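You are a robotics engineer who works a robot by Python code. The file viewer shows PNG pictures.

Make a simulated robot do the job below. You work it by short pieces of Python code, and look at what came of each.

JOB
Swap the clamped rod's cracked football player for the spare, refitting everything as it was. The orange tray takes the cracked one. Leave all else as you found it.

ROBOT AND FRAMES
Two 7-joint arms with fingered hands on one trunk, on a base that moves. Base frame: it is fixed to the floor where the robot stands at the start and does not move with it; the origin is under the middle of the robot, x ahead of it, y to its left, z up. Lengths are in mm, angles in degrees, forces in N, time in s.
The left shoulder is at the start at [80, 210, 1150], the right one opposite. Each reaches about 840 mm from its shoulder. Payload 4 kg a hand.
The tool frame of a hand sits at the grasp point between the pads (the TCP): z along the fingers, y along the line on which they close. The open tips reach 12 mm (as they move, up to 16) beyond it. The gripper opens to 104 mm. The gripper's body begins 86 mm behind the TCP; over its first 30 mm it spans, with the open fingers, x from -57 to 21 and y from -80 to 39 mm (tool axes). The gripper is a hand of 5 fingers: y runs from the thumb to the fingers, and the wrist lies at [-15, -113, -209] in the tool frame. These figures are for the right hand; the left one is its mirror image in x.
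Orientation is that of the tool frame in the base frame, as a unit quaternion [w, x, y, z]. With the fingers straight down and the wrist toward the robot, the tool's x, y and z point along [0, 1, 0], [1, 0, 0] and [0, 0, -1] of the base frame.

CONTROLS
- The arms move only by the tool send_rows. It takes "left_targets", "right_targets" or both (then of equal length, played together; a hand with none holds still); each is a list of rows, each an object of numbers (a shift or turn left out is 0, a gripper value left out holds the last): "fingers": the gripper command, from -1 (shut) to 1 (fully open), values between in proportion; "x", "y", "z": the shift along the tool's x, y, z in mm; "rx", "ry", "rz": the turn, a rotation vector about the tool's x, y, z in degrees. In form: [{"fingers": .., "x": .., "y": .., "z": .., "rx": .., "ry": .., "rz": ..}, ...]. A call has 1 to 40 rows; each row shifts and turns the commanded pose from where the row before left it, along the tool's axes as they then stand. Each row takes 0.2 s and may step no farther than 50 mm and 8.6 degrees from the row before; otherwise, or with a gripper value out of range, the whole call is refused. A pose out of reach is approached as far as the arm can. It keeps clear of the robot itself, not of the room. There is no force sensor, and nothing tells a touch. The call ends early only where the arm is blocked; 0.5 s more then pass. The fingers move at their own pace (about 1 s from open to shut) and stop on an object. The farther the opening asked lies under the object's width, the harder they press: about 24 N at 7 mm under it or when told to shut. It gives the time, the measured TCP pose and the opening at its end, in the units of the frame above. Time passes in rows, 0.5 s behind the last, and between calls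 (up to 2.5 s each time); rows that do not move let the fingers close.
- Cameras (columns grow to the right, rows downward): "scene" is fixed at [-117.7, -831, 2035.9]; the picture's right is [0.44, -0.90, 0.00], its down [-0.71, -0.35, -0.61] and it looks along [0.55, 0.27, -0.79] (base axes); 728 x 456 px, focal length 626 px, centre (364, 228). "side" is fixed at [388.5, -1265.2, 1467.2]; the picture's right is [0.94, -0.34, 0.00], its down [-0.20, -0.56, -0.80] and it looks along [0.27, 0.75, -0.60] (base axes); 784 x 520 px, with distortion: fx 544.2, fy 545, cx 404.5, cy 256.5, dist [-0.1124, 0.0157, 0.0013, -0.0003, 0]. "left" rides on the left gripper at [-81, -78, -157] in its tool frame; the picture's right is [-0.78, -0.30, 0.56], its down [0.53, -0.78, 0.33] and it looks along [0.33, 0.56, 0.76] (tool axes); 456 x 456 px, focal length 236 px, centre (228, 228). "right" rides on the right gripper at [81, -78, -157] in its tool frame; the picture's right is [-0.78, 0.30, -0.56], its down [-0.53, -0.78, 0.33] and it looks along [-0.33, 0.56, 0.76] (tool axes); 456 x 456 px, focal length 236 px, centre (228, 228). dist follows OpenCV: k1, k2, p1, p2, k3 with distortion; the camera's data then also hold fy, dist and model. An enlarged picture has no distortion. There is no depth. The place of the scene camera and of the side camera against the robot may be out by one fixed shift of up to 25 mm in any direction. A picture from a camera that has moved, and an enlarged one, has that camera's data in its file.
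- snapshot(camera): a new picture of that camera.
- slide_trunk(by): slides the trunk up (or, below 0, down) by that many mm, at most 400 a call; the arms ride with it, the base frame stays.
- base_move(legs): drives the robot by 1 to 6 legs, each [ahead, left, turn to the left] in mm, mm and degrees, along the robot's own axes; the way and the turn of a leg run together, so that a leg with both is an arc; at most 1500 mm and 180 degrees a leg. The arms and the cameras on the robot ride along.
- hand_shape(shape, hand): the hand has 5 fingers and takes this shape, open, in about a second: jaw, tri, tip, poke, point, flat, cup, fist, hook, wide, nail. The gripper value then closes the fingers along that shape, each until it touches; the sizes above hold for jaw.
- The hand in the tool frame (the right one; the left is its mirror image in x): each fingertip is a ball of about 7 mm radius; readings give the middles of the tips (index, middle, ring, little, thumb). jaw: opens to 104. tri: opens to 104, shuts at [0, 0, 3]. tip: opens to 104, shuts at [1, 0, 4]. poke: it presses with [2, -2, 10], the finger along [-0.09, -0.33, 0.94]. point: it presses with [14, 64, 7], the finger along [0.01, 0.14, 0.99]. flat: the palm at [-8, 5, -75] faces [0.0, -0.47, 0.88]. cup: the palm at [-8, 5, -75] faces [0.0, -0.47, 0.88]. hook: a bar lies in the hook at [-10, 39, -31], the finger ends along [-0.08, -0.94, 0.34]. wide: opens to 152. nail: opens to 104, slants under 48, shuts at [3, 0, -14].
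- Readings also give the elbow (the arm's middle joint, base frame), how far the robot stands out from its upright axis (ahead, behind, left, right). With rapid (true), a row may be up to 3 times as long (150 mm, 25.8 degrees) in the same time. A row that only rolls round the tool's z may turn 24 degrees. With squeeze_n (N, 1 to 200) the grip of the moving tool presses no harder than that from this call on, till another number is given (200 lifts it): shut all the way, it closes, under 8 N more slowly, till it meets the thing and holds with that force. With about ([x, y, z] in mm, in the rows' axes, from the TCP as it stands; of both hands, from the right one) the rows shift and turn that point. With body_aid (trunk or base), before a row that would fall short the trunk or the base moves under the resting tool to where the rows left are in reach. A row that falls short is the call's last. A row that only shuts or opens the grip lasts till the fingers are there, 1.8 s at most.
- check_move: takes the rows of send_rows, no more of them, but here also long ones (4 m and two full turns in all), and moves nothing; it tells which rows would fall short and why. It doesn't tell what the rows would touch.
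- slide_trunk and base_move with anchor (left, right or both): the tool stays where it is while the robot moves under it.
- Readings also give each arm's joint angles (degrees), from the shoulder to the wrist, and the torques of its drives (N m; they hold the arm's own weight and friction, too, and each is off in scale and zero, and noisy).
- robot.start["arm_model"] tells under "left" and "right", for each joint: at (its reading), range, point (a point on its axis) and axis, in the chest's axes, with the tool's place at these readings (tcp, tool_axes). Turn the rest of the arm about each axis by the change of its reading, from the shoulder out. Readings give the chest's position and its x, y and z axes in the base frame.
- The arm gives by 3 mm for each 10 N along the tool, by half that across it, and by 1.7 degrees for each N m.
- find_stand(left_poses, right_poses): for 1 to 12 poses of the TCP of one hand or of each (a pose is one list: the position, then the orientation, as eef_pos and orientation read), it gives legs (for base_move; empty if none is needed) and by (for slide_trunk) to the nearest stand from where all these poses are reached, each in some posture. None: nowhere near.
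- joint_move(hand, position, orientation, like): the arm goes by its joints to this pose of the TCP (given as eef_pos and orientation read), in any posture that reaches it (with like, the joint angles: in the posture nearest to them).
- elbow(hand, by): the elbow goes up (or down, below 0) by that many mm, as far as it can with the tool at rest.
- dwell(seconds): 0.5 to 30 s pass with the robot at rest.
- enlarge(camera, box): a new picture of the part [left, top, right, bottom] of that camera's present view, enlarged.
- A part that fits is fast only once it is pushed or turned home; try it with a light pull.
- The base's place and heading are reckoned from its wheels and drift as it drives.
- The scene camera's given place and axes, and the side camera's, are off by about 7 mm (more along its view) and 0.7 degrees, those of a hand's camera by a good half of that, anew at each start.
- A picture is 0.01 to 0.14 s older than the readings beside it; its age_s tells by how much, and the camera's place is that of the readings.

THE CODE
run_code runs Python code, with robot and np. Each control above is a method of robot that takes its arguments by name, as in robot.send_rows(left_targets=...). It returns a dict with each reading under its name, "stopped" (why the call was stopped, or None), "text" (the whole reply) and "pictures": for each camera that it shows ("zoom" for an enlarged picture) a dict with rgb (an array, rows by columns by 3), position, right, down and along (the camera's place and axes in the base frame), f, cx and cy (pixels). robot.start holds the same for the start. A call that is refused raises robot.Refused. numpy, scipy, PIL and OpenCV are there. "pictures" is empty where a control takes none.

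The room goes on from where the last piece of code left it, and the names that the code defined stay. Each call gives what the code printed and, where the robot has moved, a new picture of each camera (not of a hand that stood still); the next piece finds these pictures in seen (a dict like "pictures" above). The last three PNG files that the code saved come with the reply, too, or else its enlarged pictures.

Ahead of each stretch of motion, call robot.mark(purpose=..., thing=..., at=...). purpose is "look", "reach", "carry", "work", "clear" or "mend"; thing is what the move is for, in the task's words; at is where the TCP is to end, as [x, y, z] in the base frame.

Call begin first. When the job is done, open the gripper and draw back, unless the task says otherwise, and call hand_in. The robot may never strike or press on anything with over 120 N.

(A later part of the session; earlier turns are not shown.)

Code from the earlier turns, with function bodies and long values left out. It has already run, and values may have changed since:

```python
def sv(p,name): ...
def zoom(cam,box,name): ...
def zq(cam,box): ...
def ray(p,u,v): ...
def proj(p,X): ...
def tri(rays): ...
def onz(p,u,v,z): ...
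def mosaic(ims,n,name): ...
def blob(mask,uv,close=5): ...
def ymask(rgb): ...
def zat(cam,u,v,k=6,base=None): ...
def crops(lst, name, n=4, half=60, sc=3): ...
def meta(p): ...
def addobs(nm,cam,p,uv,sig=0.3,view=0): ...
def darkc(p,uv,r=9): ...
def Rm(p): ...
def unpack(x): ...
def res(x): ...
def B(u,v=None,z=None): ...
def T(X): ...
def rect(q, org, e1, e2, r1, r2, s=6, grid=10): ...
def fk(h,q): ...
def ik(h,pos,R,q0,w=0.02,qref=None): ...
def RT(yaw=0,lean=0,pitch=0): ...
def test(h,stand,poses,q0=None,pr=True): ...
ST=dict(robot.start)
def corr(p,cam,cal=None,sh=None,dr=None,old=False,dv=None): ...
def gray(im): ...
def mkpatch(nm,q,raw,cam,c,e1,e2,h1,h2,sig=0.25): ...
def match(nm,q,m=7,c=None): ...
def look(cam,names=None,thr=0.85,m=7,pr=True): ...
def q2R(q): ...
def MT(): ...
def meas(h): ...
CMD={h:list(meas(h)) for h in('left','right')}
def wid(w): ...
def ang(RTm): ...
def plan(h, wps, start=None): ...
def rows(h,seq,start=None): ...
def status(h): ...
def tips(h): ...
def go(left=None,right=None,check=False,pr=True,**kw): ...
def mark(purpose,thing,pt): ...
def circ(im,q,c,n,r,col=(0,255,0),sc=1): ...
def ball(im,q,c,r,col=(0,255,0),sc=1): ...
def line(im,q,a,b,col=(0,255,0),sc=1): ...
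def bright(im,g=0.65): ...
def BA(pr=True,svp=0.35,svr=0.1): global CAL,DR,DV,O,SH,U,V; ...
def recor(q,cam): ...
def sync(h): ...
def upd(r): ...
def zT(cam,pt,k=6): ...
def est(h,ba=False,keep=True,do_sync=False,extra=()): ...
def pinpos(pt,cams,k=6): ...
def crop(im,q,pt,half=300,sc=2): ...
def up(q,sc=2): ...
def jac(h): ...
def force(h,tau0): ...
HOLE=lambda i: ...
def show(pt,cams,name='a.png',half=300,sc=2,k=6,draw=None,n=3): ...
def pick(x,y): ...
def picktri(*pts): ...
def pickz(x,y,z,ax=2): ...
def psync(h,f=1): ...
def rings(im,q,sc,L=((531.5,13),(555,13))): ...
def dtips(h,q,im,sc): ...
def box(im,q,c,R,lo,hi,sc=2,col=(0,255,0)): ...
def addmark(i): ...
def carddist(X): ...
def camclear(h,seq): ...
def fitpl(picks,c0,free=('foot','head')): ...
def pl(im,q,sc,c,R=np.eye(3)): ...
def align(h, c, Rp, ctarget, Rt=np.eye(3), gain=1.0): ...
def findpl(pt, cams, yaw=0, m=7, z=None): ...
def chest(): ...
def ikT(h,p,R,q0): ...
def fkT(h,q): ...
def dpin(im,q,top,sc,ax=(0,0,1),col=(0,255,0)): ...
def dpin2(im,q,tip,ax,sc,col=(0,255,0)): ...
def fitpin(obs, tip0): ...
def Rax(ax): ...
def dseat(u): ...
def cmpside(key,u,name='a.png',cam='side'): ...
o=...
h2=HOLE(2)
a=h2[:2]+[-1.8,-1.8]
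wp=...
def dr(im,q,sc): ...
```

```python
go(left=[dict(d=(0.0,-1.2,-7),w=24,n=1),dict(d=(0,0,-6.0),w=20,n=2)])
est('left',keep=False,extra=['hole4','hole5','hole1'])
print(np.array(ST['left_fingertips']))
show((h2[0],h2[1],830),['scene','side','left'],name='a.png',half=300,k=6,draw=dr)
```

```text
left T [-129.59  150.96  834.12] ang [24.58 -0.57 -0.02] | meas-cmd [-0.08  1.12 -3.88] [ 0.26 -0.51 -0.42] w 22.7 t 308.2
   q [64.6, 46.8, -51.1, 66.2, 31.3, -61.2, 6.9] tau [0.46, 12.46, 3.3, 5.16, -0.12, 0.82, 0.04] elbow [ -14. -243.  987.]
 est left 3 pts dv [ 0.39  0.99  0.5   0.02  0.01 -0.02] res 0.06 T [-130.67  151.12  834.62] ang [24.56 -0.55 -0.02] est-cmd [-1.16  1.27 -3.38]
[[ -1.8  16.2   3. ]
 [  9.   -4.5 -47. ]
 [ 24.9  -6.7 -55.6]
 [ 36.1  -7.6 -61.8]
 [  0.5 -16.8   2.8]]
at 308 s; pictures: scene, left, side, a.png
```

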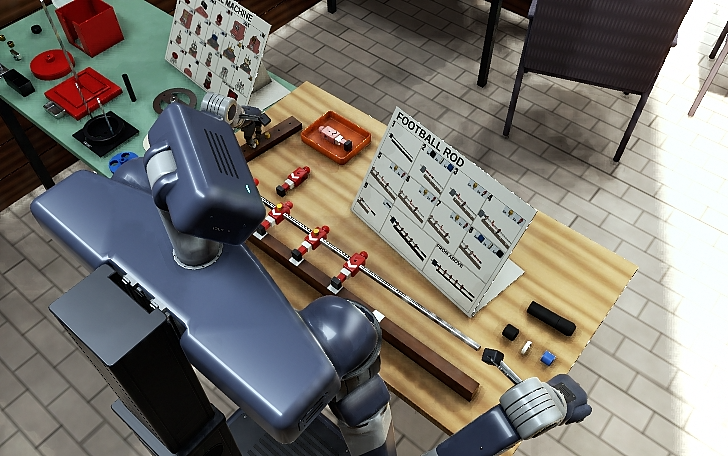

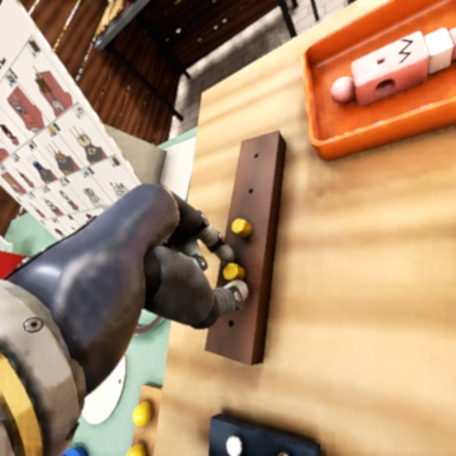

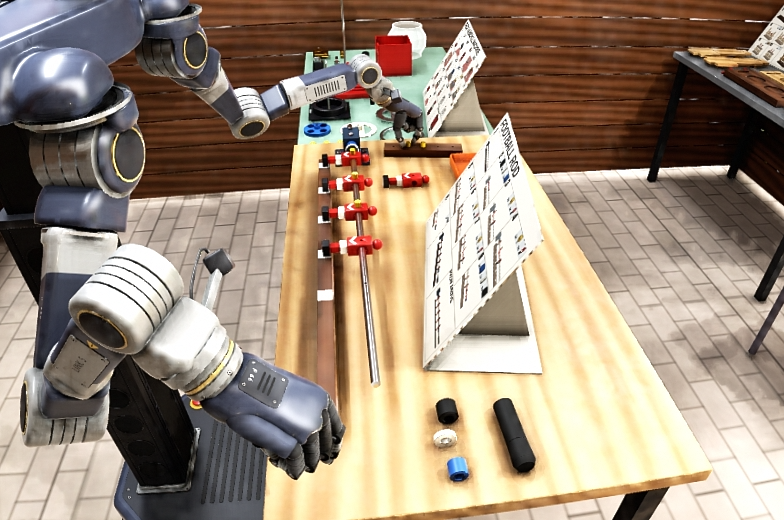

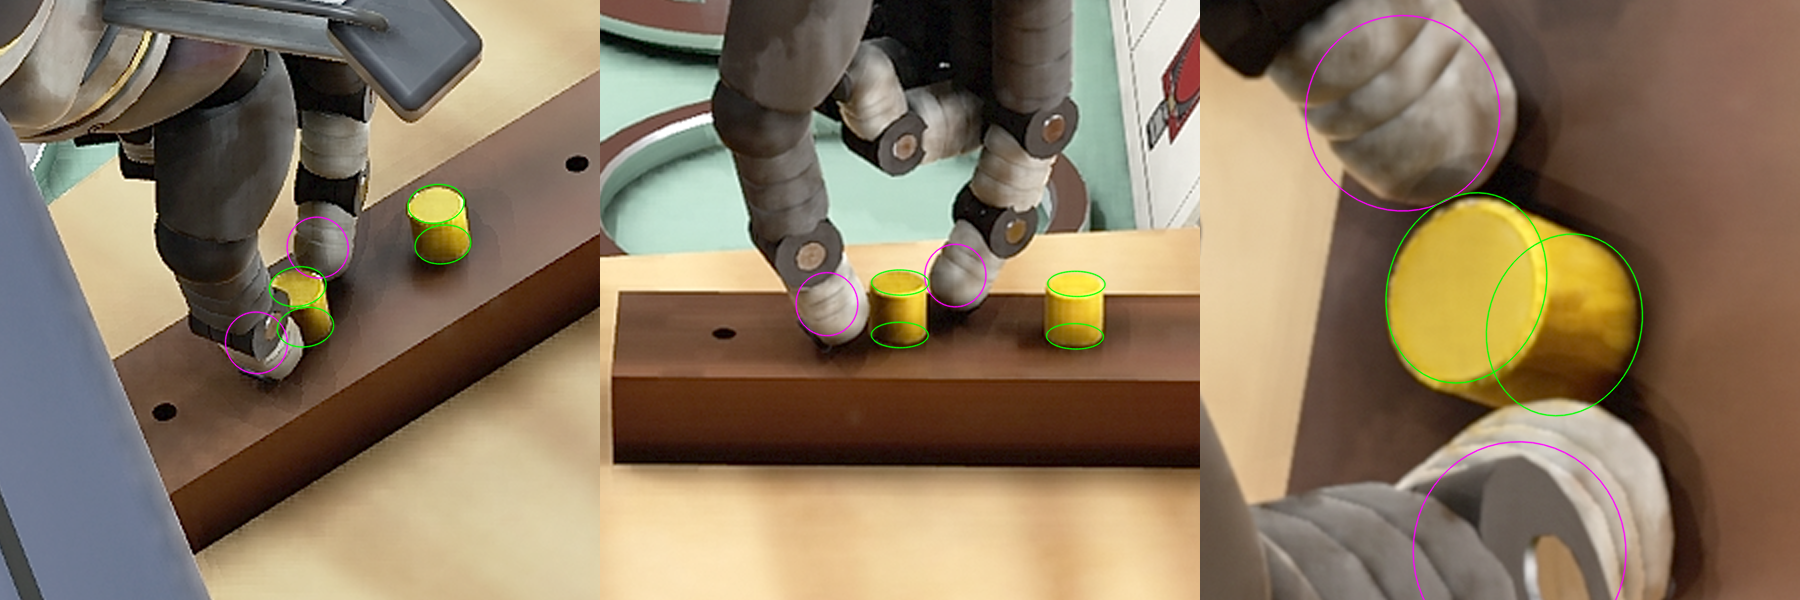

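```python
go(left=[dict(d=(1.0,1.4,-0.5),w=18,n=2),dict(w=0,n=1),dict(n=4)],squeeze_n=12)
est('left',keep=False,extra=['hole4','hole5','hole1'])
print(np.array(ST['left_fingertips']))
show((h2[0],h2[1],830),['scene','side','left'],name='a.png',half=300,k=6,draw=dr)
```

```text
left T [-129.26  153.09  832.72] ang [24.58 -0.57 -0.02] | meas-cmd [-0.75  1.85 -4.78] [ 0.26 -0.51 -0.42] w 10.5 t 310.2
   q [64.3, 47.0, -51.0, 65.7, 31.3, -61.0, 7.0] tau [0.3, 12.91, 3.23, 5.05, -0.12, 0.81, 0.03] elbow [ -13. -244.  984.]
 est left 3 pts dv [ 0.67 -0.36  0.16 -0.   -0.01 -0.03] res 0.02 T [-129.07  153.84  832.87] ang [24.55 -0.58 -0.03] est-cmd [-0.56  2.6  -4.63]
[[ -0.4   9.9   3.8]
 [  8.7  -2.6 -55.7]
 [ 25.4  -5.5 -64.7]
 [ 36.   -7.4 -69.4]
 [  0.4 -11.2   1.8]]
at 310 s; pictures: scene, left, side, a.png
```

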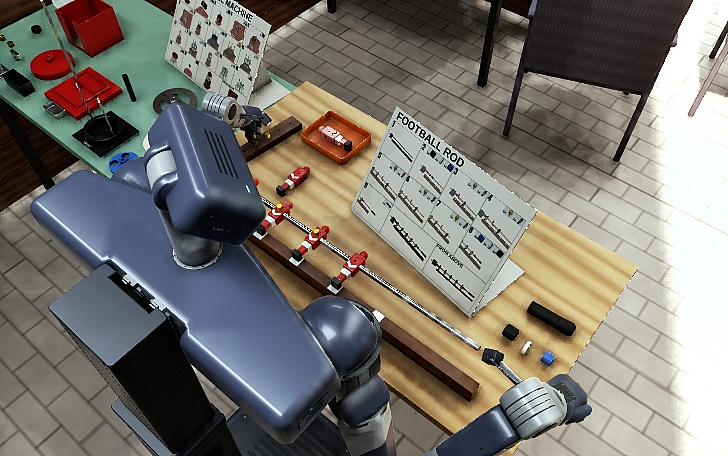

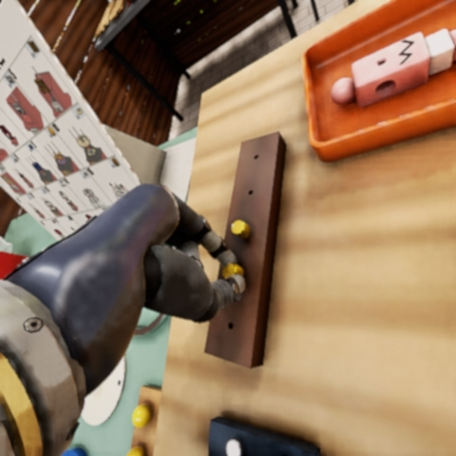

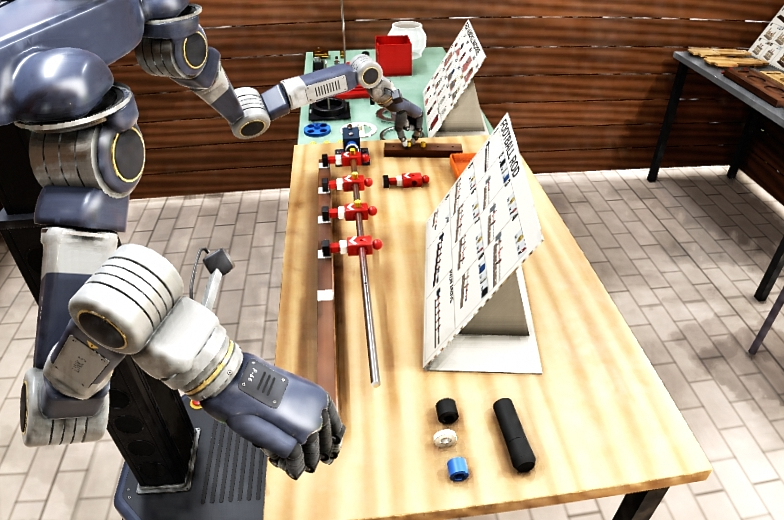

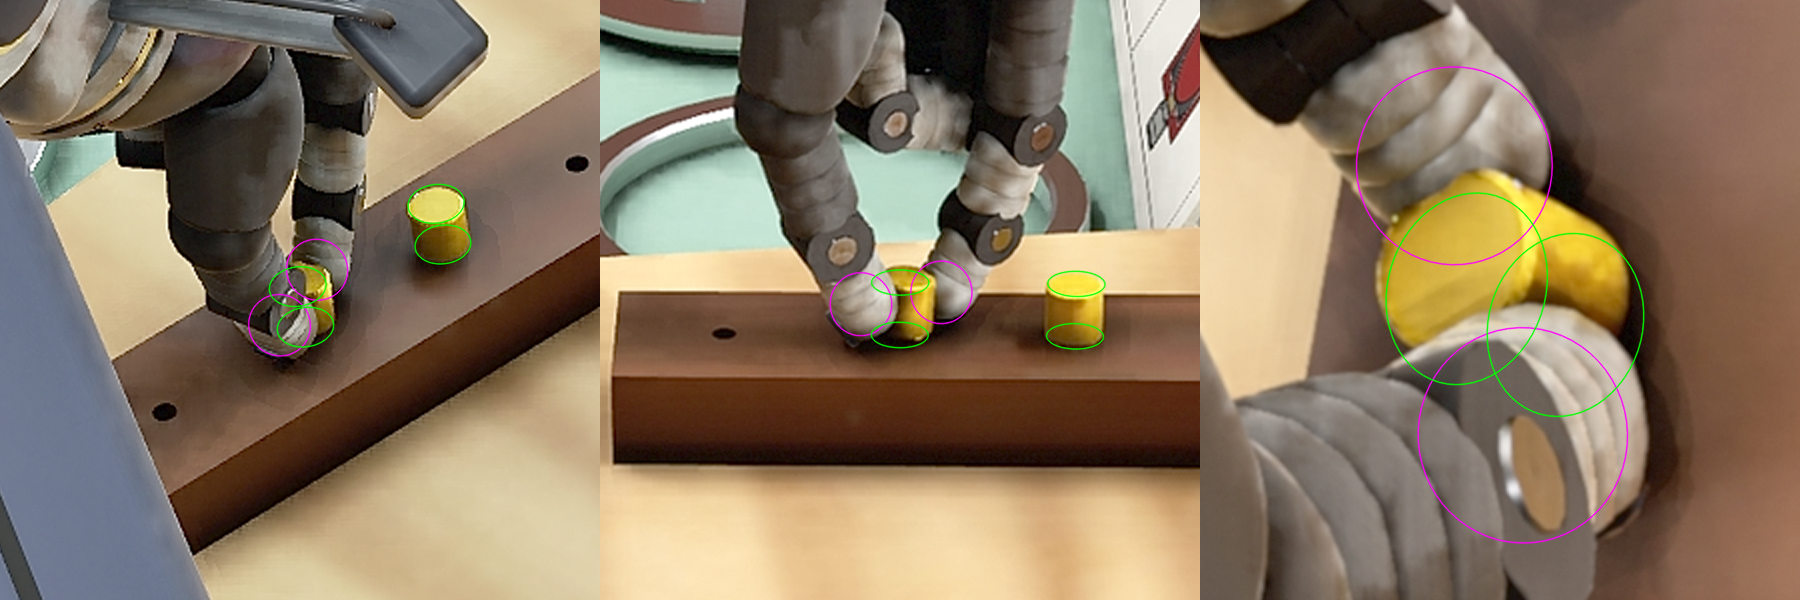

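```python
mark('carry','pin for the fourth player',(360,0,883))
wp=[dict(d=(0.3,-1.2,8),n=2),dict(d=(0,0,22),n=3),dict(p=(-100,142,900),R=RT(23),n=2),dict(p=(-25,118,925),R=RT(19),n=2),dict(p=(325,12,930),R=RT(2),n=9),dict(p=(360.5,-1,922),R=RT(0),n=2),dict(p=(360.5,-1,909),n=2)]
print(camclear('left',plan('left',wp)))
go(left=wp)
est('left',keep=False)
print(np.array(ST['left_fingertips']))
o=findpl((360,0,859),['scene','left'])
show((360,0,888),['scene','side','left'],name='a.png',half=330,k=6,sc=3)
```

```text
[252. 253. 255. 258. 260. 257. 255. 242. 235. 217. 188. 163. 144. 132. 130. 135. 139. 143. 144. 145. 142. 139.]
left T [358.46  -0.97 907.82] ang [-0.27 -0.46 -0.22] | meas-cmd [-2.04  0.03 -1.18] [ 0.22 -0.46 -0.26] w 10.4 t 315.8
   q [23.2, 33.4, -75.3, 118.8, 2.4, -104.6, 57.6] tau [0.89, 5.9, 2.09, 4.16, -0.78, 0.47, -0.03] elbow [  99. -182.  947.]
 est left 8 pts dv [-0.86  1.03  1.27  0.04 -0.12  0.03] res 0.04 T [357.64  -2.   909.07] ang [-0.24 -0.39 -0.33] est-cmd [-2.86 -1.    0.07]
[[ -1.2  11.    4. ]
 [  8.1  -1.9 -59.7]
 [ 24.5  -4.4 -65.7]
 [ 37.5  -6.3 -70.3]
 [  0.4 -11.2   1.8]]
  scene 0.98 [359.99   0.47 859.  ]
  left 0.98 [360.12   0.41 859.  ]
  tri [360.23   0.27 859.4 ] [0.06 0.06]
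at 316 s; pictures: scene, left, side, a.png
```

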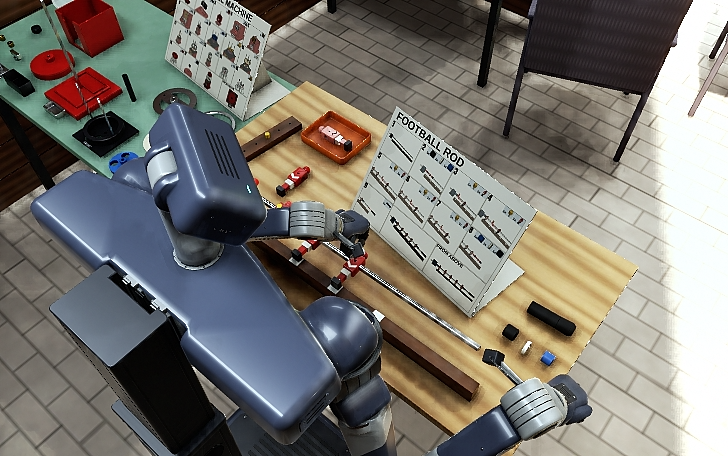

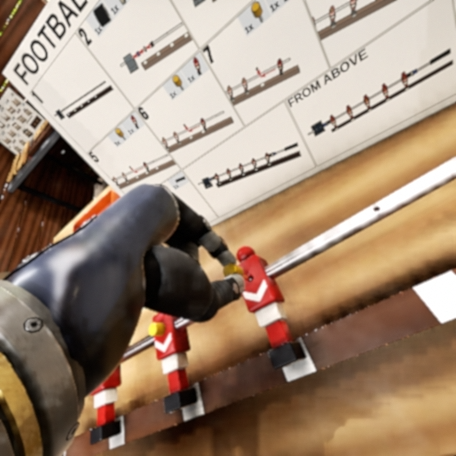

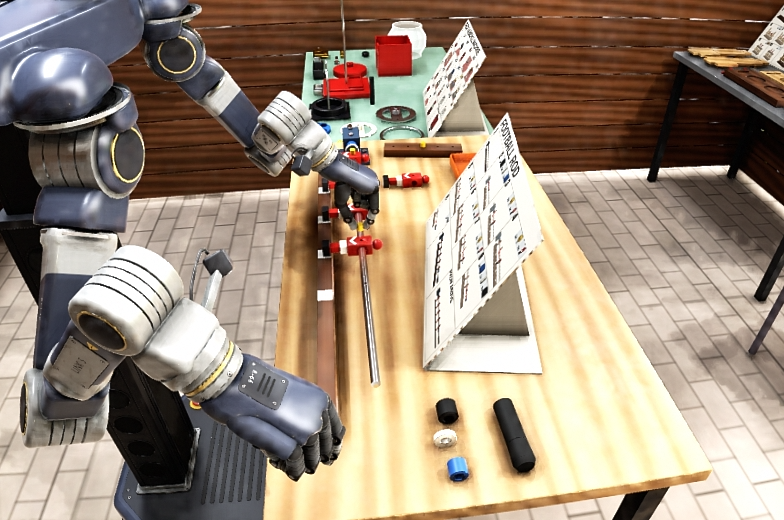

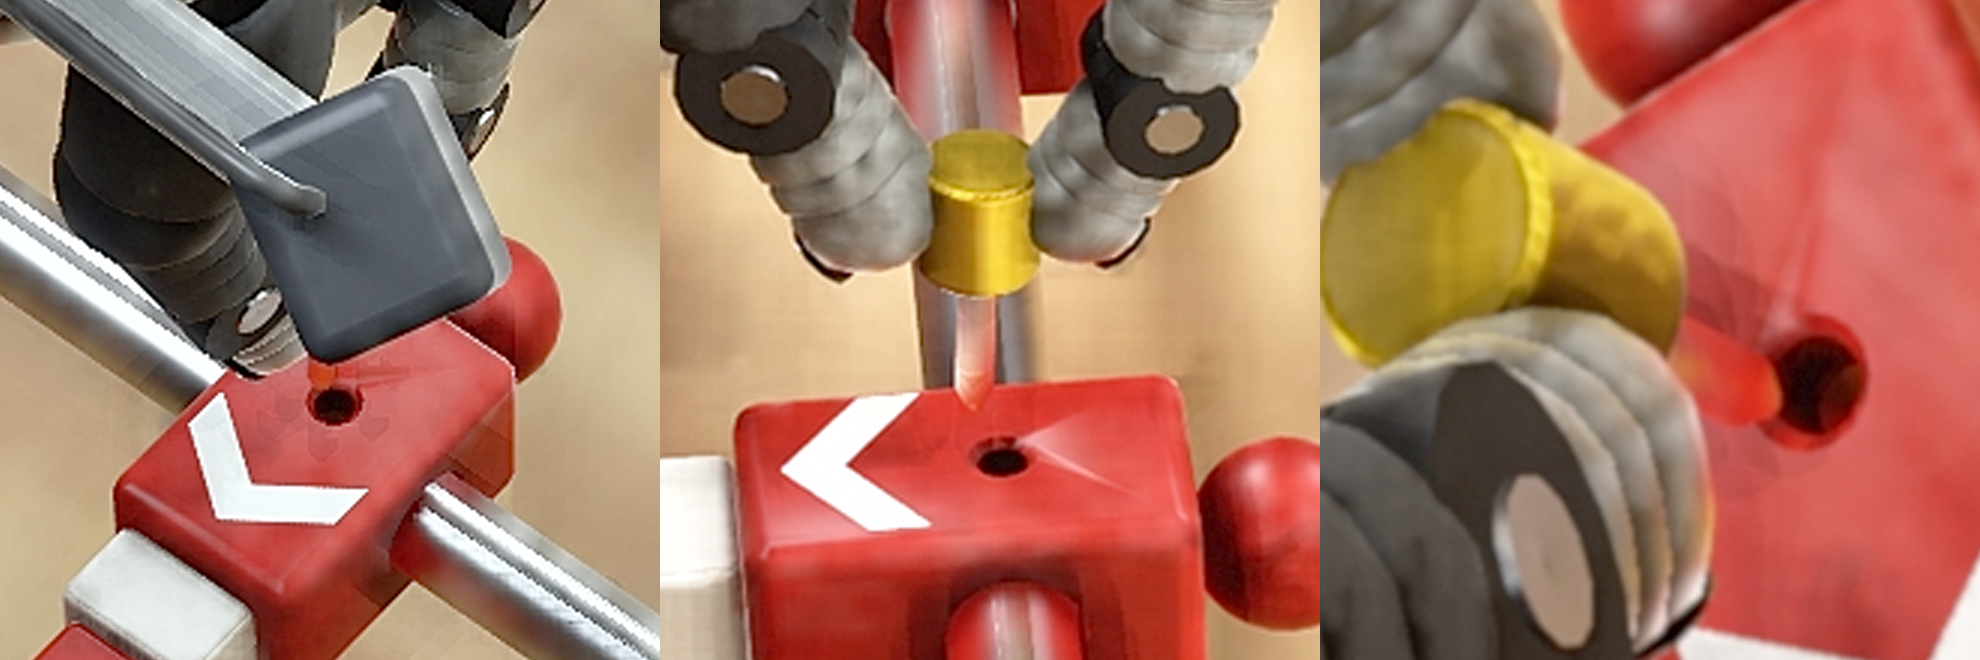

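```python
hole=picktri((335,403),(1000,455),(1812,381))
obs=[(0,pick(973,407)),(0,pick(323,388)),(0,pick(1768,392)),(31,pick(981,163)),(31,pick(1428,236))]
tip,ax=fitpin(obs,(360,0,878))
show((360,0,892),['scene','side','left'],name='a.png',half=330,k=6,sc=3,draw=lambda im,q,sc:dpin2(im,q,tip,ax,sc))
```

```text
tri [360.46   0.18 872.23] [0.11 0.09 0.12]
tip [360.7   -2.23 878.74] lean of head toward u,v (deg) [0.37 3.74] res [0.13 0.25 0.33 0.15 0.18]
at 316 s; pictures: a.png
```

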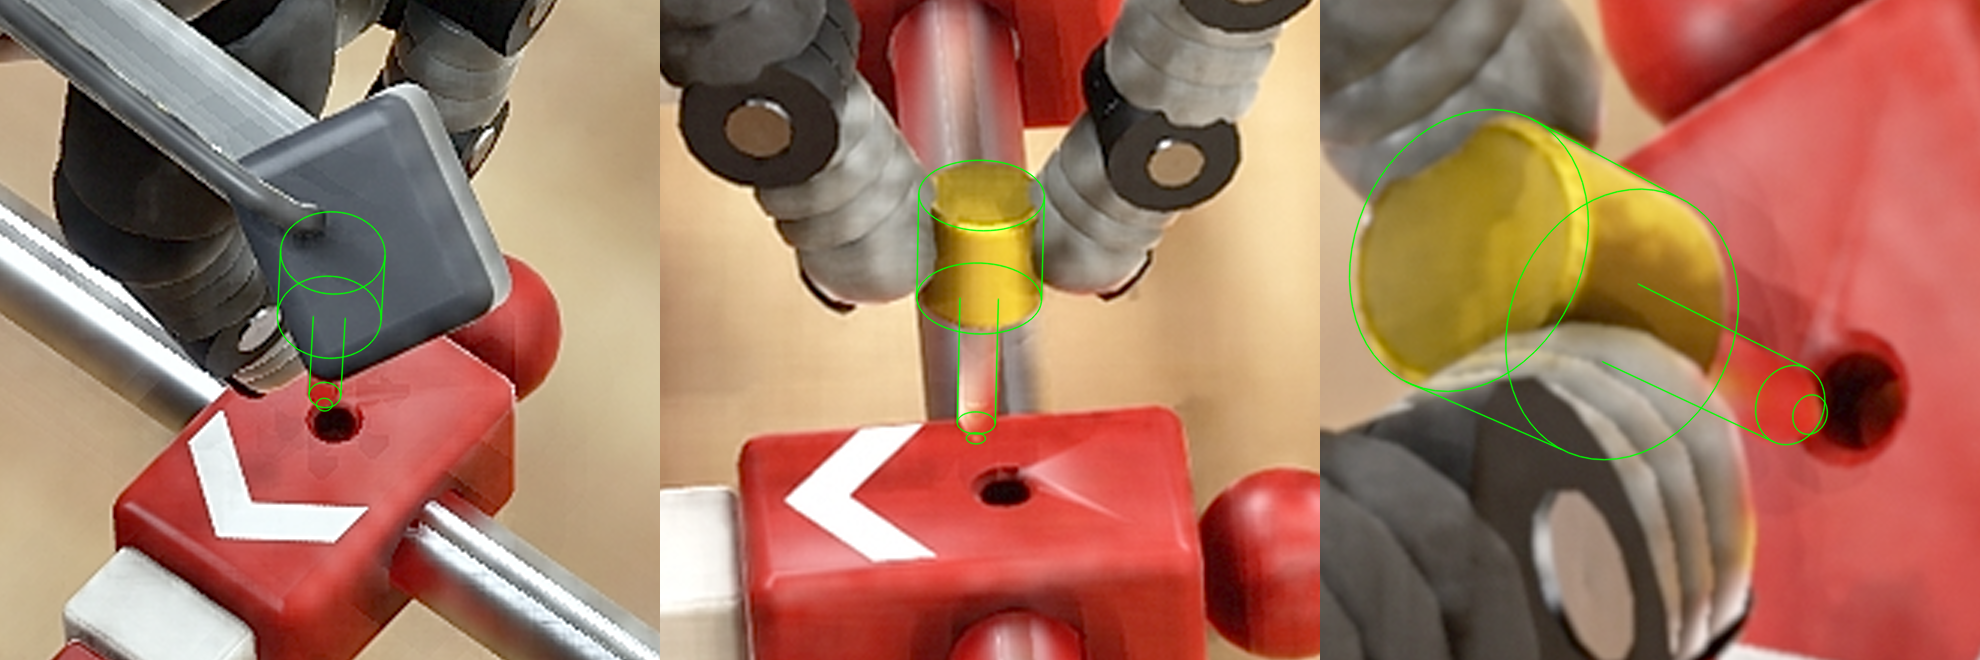

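```python
pc,Rc=align('left',tip,Rax(ax),(hole[0]-0.2,hole[1],874.3),gain=0.85)
print(pc,ang(Rc))
go(left=[dict(p=pc,R=Rc,n=2)])
est('left',keep=False); tau0=list(ST['left_joint torques'])
show((360,0,882),['scene','side','left'],name='a.png',half=330,k=6,sc=3)
```

```text
[359.9   -0.2  904.57] [-0.01 -0.31 -3.18]
left T [358.54  -0.85 904.32] ang [-0.29 -0.82 -3.44] | meas-cmd [-1.37 -0.64 -0.25] [ 0.25 -0.51 -0.28] w 10.4 t 316.4
   q [26.5, 31.1, -80.0, 119.9, -2.6, -101.6, 57.7] tau [0.73, 5.72, 2.0, 4.44, -0.8, 0.5, 0.04] elbow [  96. -192.  941.]
 est left 8 pts dv [-0.32  0.22 -0.21 -0.03  0.06  0.04] res 0.05 T [358.43  -1.25 904.11] ang [-0.24 -0.86 -3.39] est-cmd [-1.47 -1.04 -0.46]
at 316 s; pictures: scene, left, side, a.png
```

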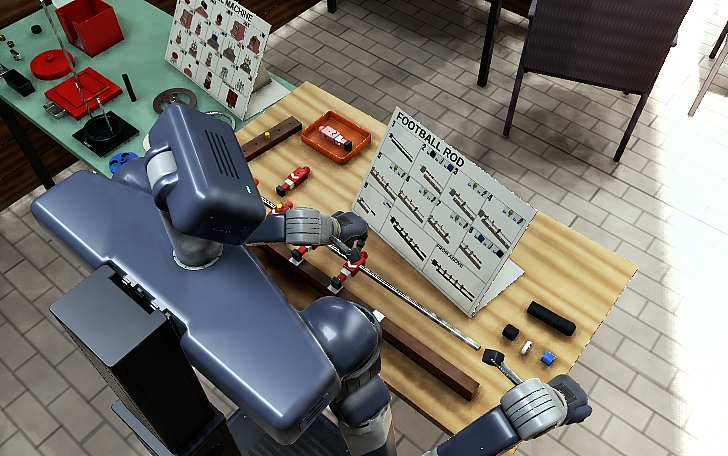

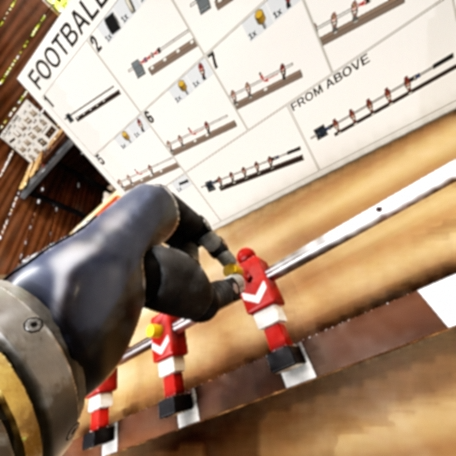

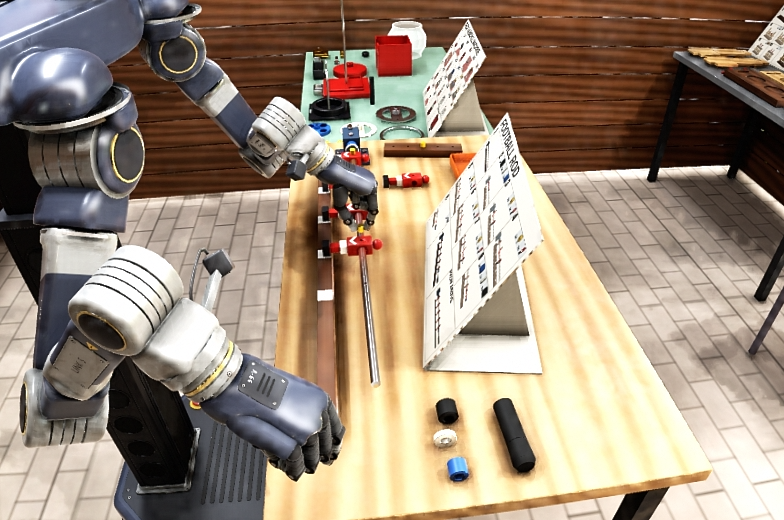

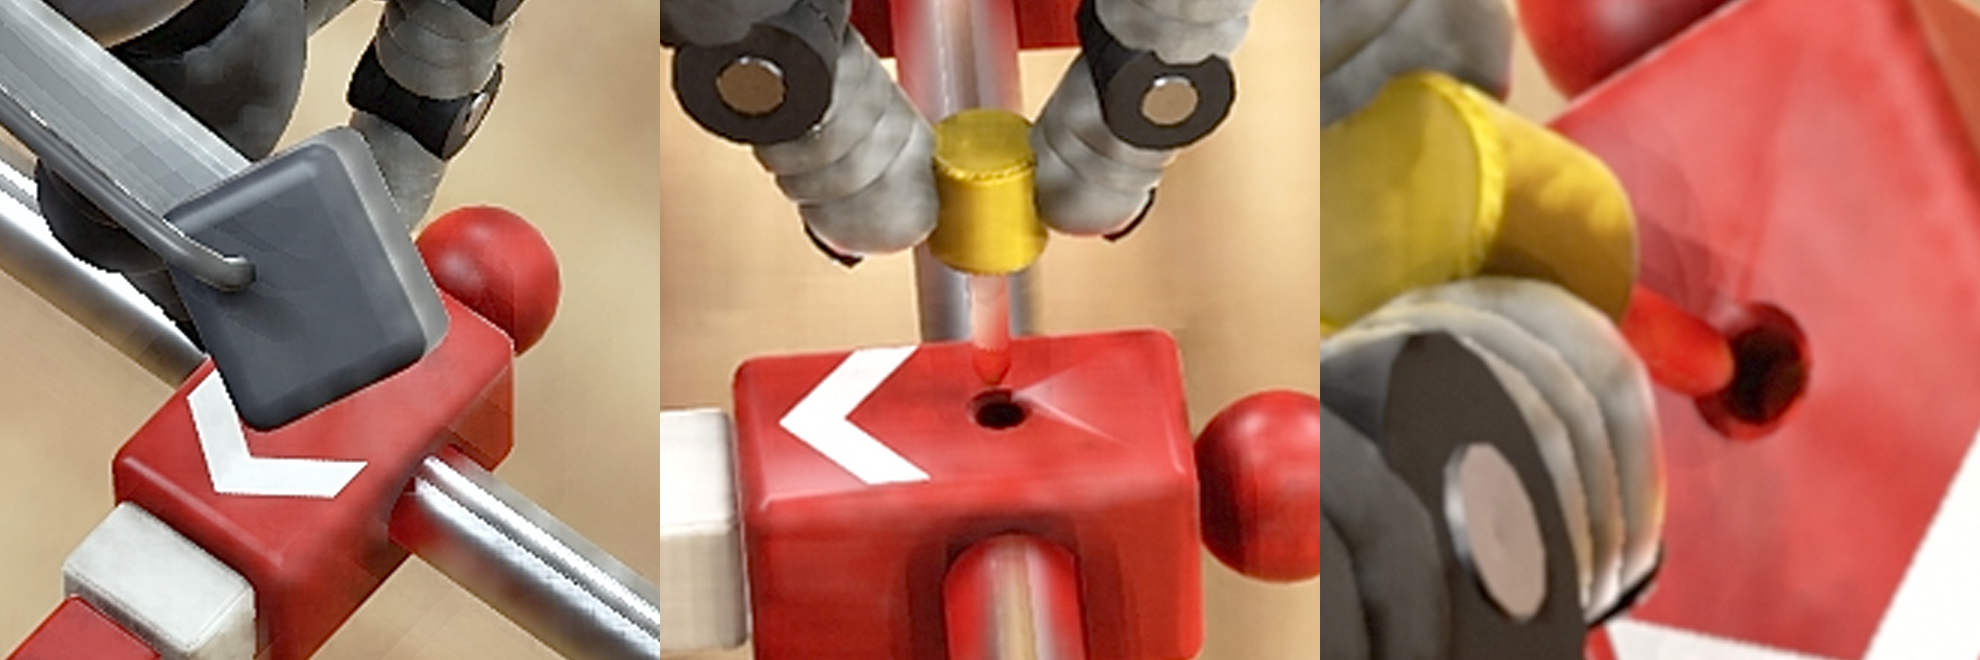

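```python
t2=picktri((992,383),(1722,372))
mark('work','pin for the fourth player',(360,0,883))
go(left=[dict(d=(-0.1,0.3,-13),n=5)])
F=MT().T@force('left',tau0); print('F',F)
if abs(F[2])<4:
    go(left=[dict(d=(-0.1,0,-7.5),n=3)]); print('F',MT().T@force('left',tau0))
est('left',keep=False)
cmpside('p4',360)
```

```text
tri [359.78  -0.23 874.89] [0.13 0.13]
left T [358.43  -0.36 891.82] ang [-0.12 -0.69 -3.26] | meas-cmd [-1.38 -0.46  0.25] [ 0.08 -0.38 -0.11] w 10.4 t 317.7
   q [29.4, 30.0, -83.3, 118.9, -3.7, -99.1, 58.2] tau [1.03, 4.58, 1.82, 3.03, -0.63, 0.32, -0.05] elbow [  90. -204.  939.]
F [-1.12 -0.44 -4.56]
 est left 7 pts dv [-0.24  0.4   0.38 -0.05  0.02  0.03] res 0.06 T [358.12  -0.7  892.18] ang [-0.09 -0.74 -3.25] est-cmd [-1.68 -0.79  0.61]
at 318 s; pictures: scene, left, side, a.png
```

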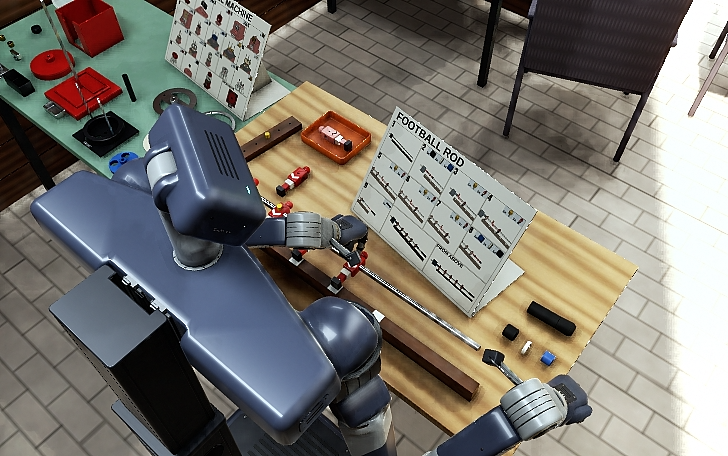

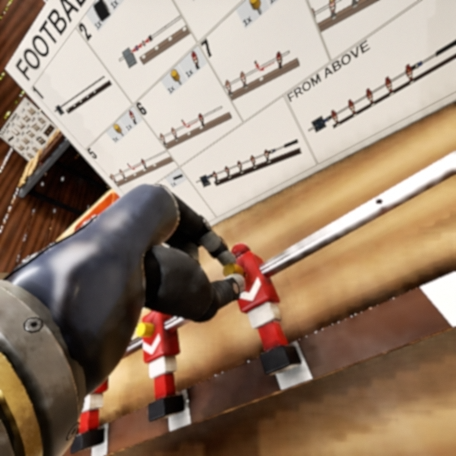

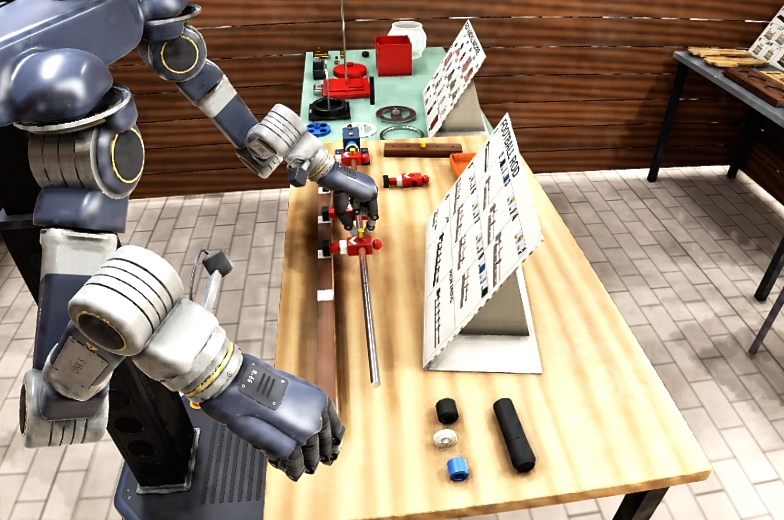

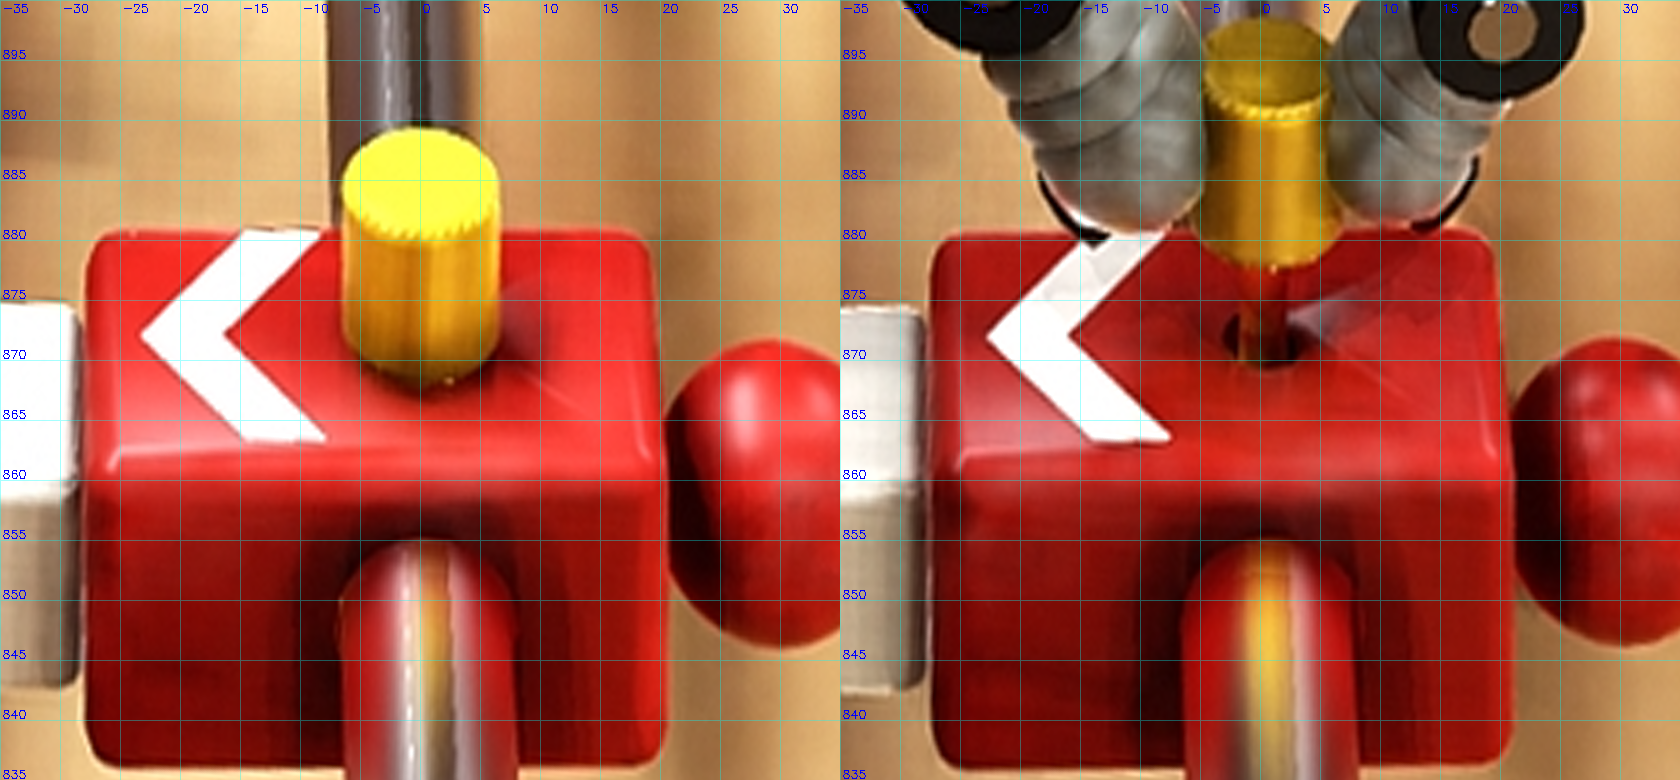

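```python
o=findpl((360,0,859),['scene','left'])
show((360,0,882),['scene','side','left'],name='a.png',half=330,k=6,sc=3,draw=lambda im,q,sc:dpin2(im,q,(360.2,0.1,863.5),(0,0,1),sc))
```

```text
scene no match 0.59
  left 0.84 [360.33   0.41 859.  ]
at 318 s; pictures: a.png
```

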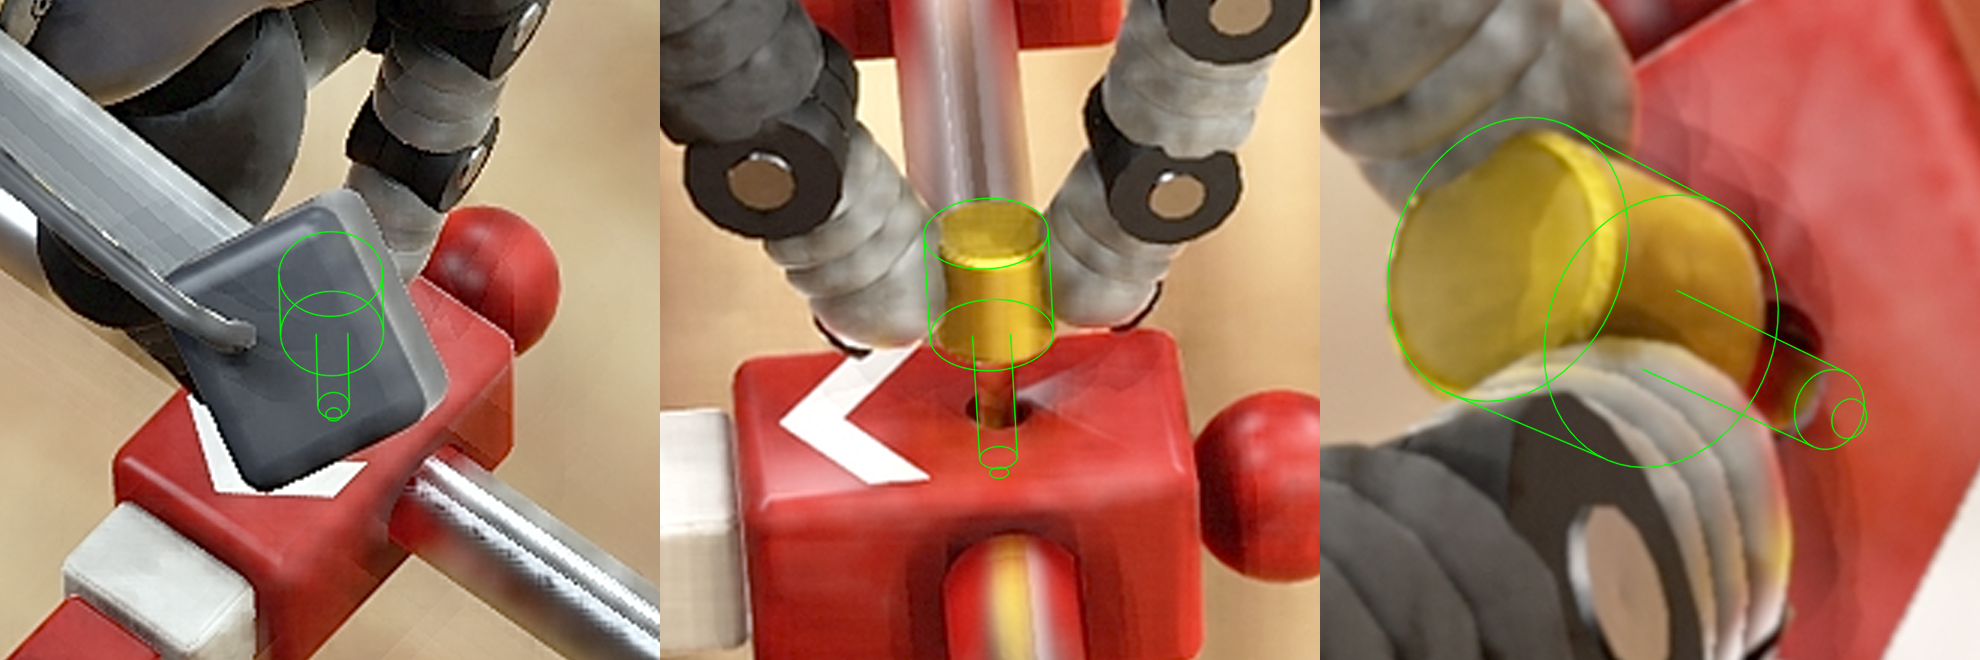

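```python
go(left=[dict(d=(0.3,-0.4,-7.5),n=4)]); print('F',MT().T@force('left',tau0))
est('left',keep=False)
cmpside('p4',360)
```

```text
left T [359.6    0.32 888.02] ang [-0.22 -0.92 -3.37] | meas-cmd [-0.5   0.62  3.95] [ 0.19 -0.61 -0.21] w 10.4 t 318.8
   q [30.3, 29.2, -84.5, 118.4, -4.6, -97.8, 58.3] tau [0.6, 3.36, 0.98, 1.8, -0.14, 0.08, 0.0] elbow [  91. -207.  934.]
F [-1.46  0.68 -9.16]
 est left 7 pts dv [-0.42  0.24 -0.04 -0.03  0.05  0.02] res 0.06 T [359.49  -0.16 887.98] ang [-0.2  -0.96 -3.33] est-cmd [-0.61  0.14  3.91]
at 319 s; pictures: scene, left, side, a.png
```

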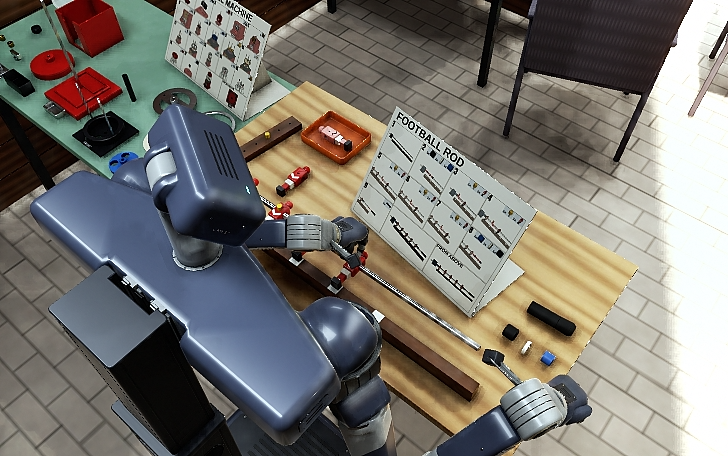

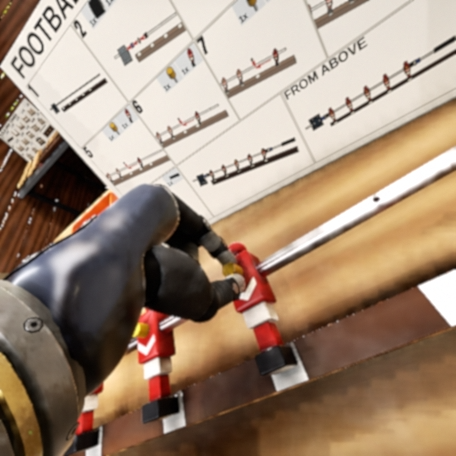

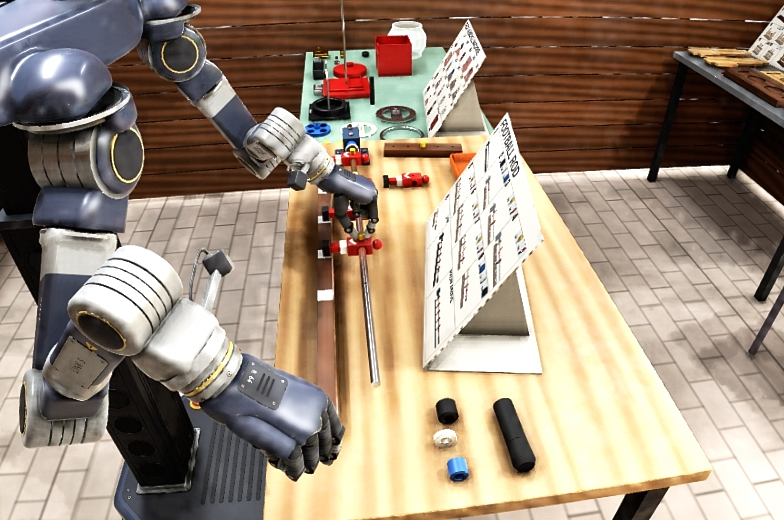

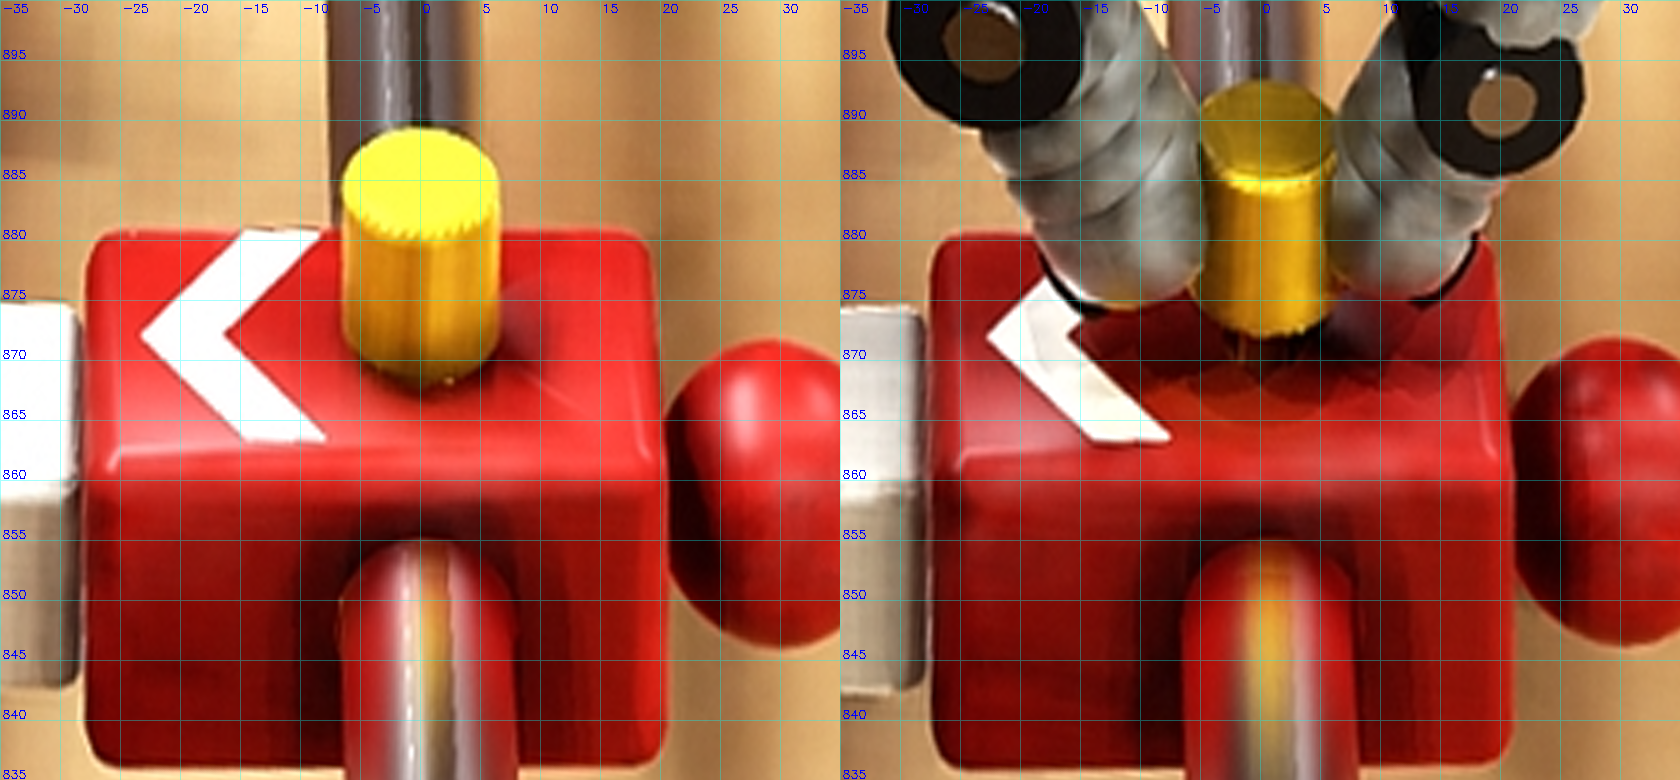

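```python
mark('work','pin for the fourth player',(359.3,0,895))
go(left=[dict(d=(0,0,4),w=11,n=1),dict(w=19,n=1),dict(d=(0.4,0.7,16),n=2),dict(w=0,n=1)])
tau2=list(ST['left_joint torques']); est('left',keep=False); print(np.array(ST['left_fingertips']))
show((360,0,888),['scene','side','left'],name='a.png',half=330,k=6,sc=3)
```

```text
left T [359.76  -0.36 903.32] ang [-0.29 -0.84 -3.28] | meas-cmd [-0.74 -0.76 -0.75] [ 0.09 -0.53 -0.28] w 0.0 t 322.0
   q [26.2, 31.4, -79.9, 119.7, -2.4, -101.7, 58.1] tau [0.47, 5.64, 2.54, 3.9, -0.74, 0.45, 0.05] elbow [  94. -190.  939.]
 est left 8 pts dv [ 0.72  0.85 -0.24  0.02  0.07  0.07] res 0.05 T [358.79   0.09 903.1 ] ang [-0.22 -0.84 -3.21] est-cmd [-1.71 -0.31 -0.97]
[[ -2.3   2.9   3.8]
 [  8.9  -3.8 -48.5]
 [ 25.5  -7.3 -56.3]
 [ 36.3  -8.4 -61.5]
 [ -1.   -8.3   4.4]]
at 322 s; pictures: scene, left, side, a.png
```

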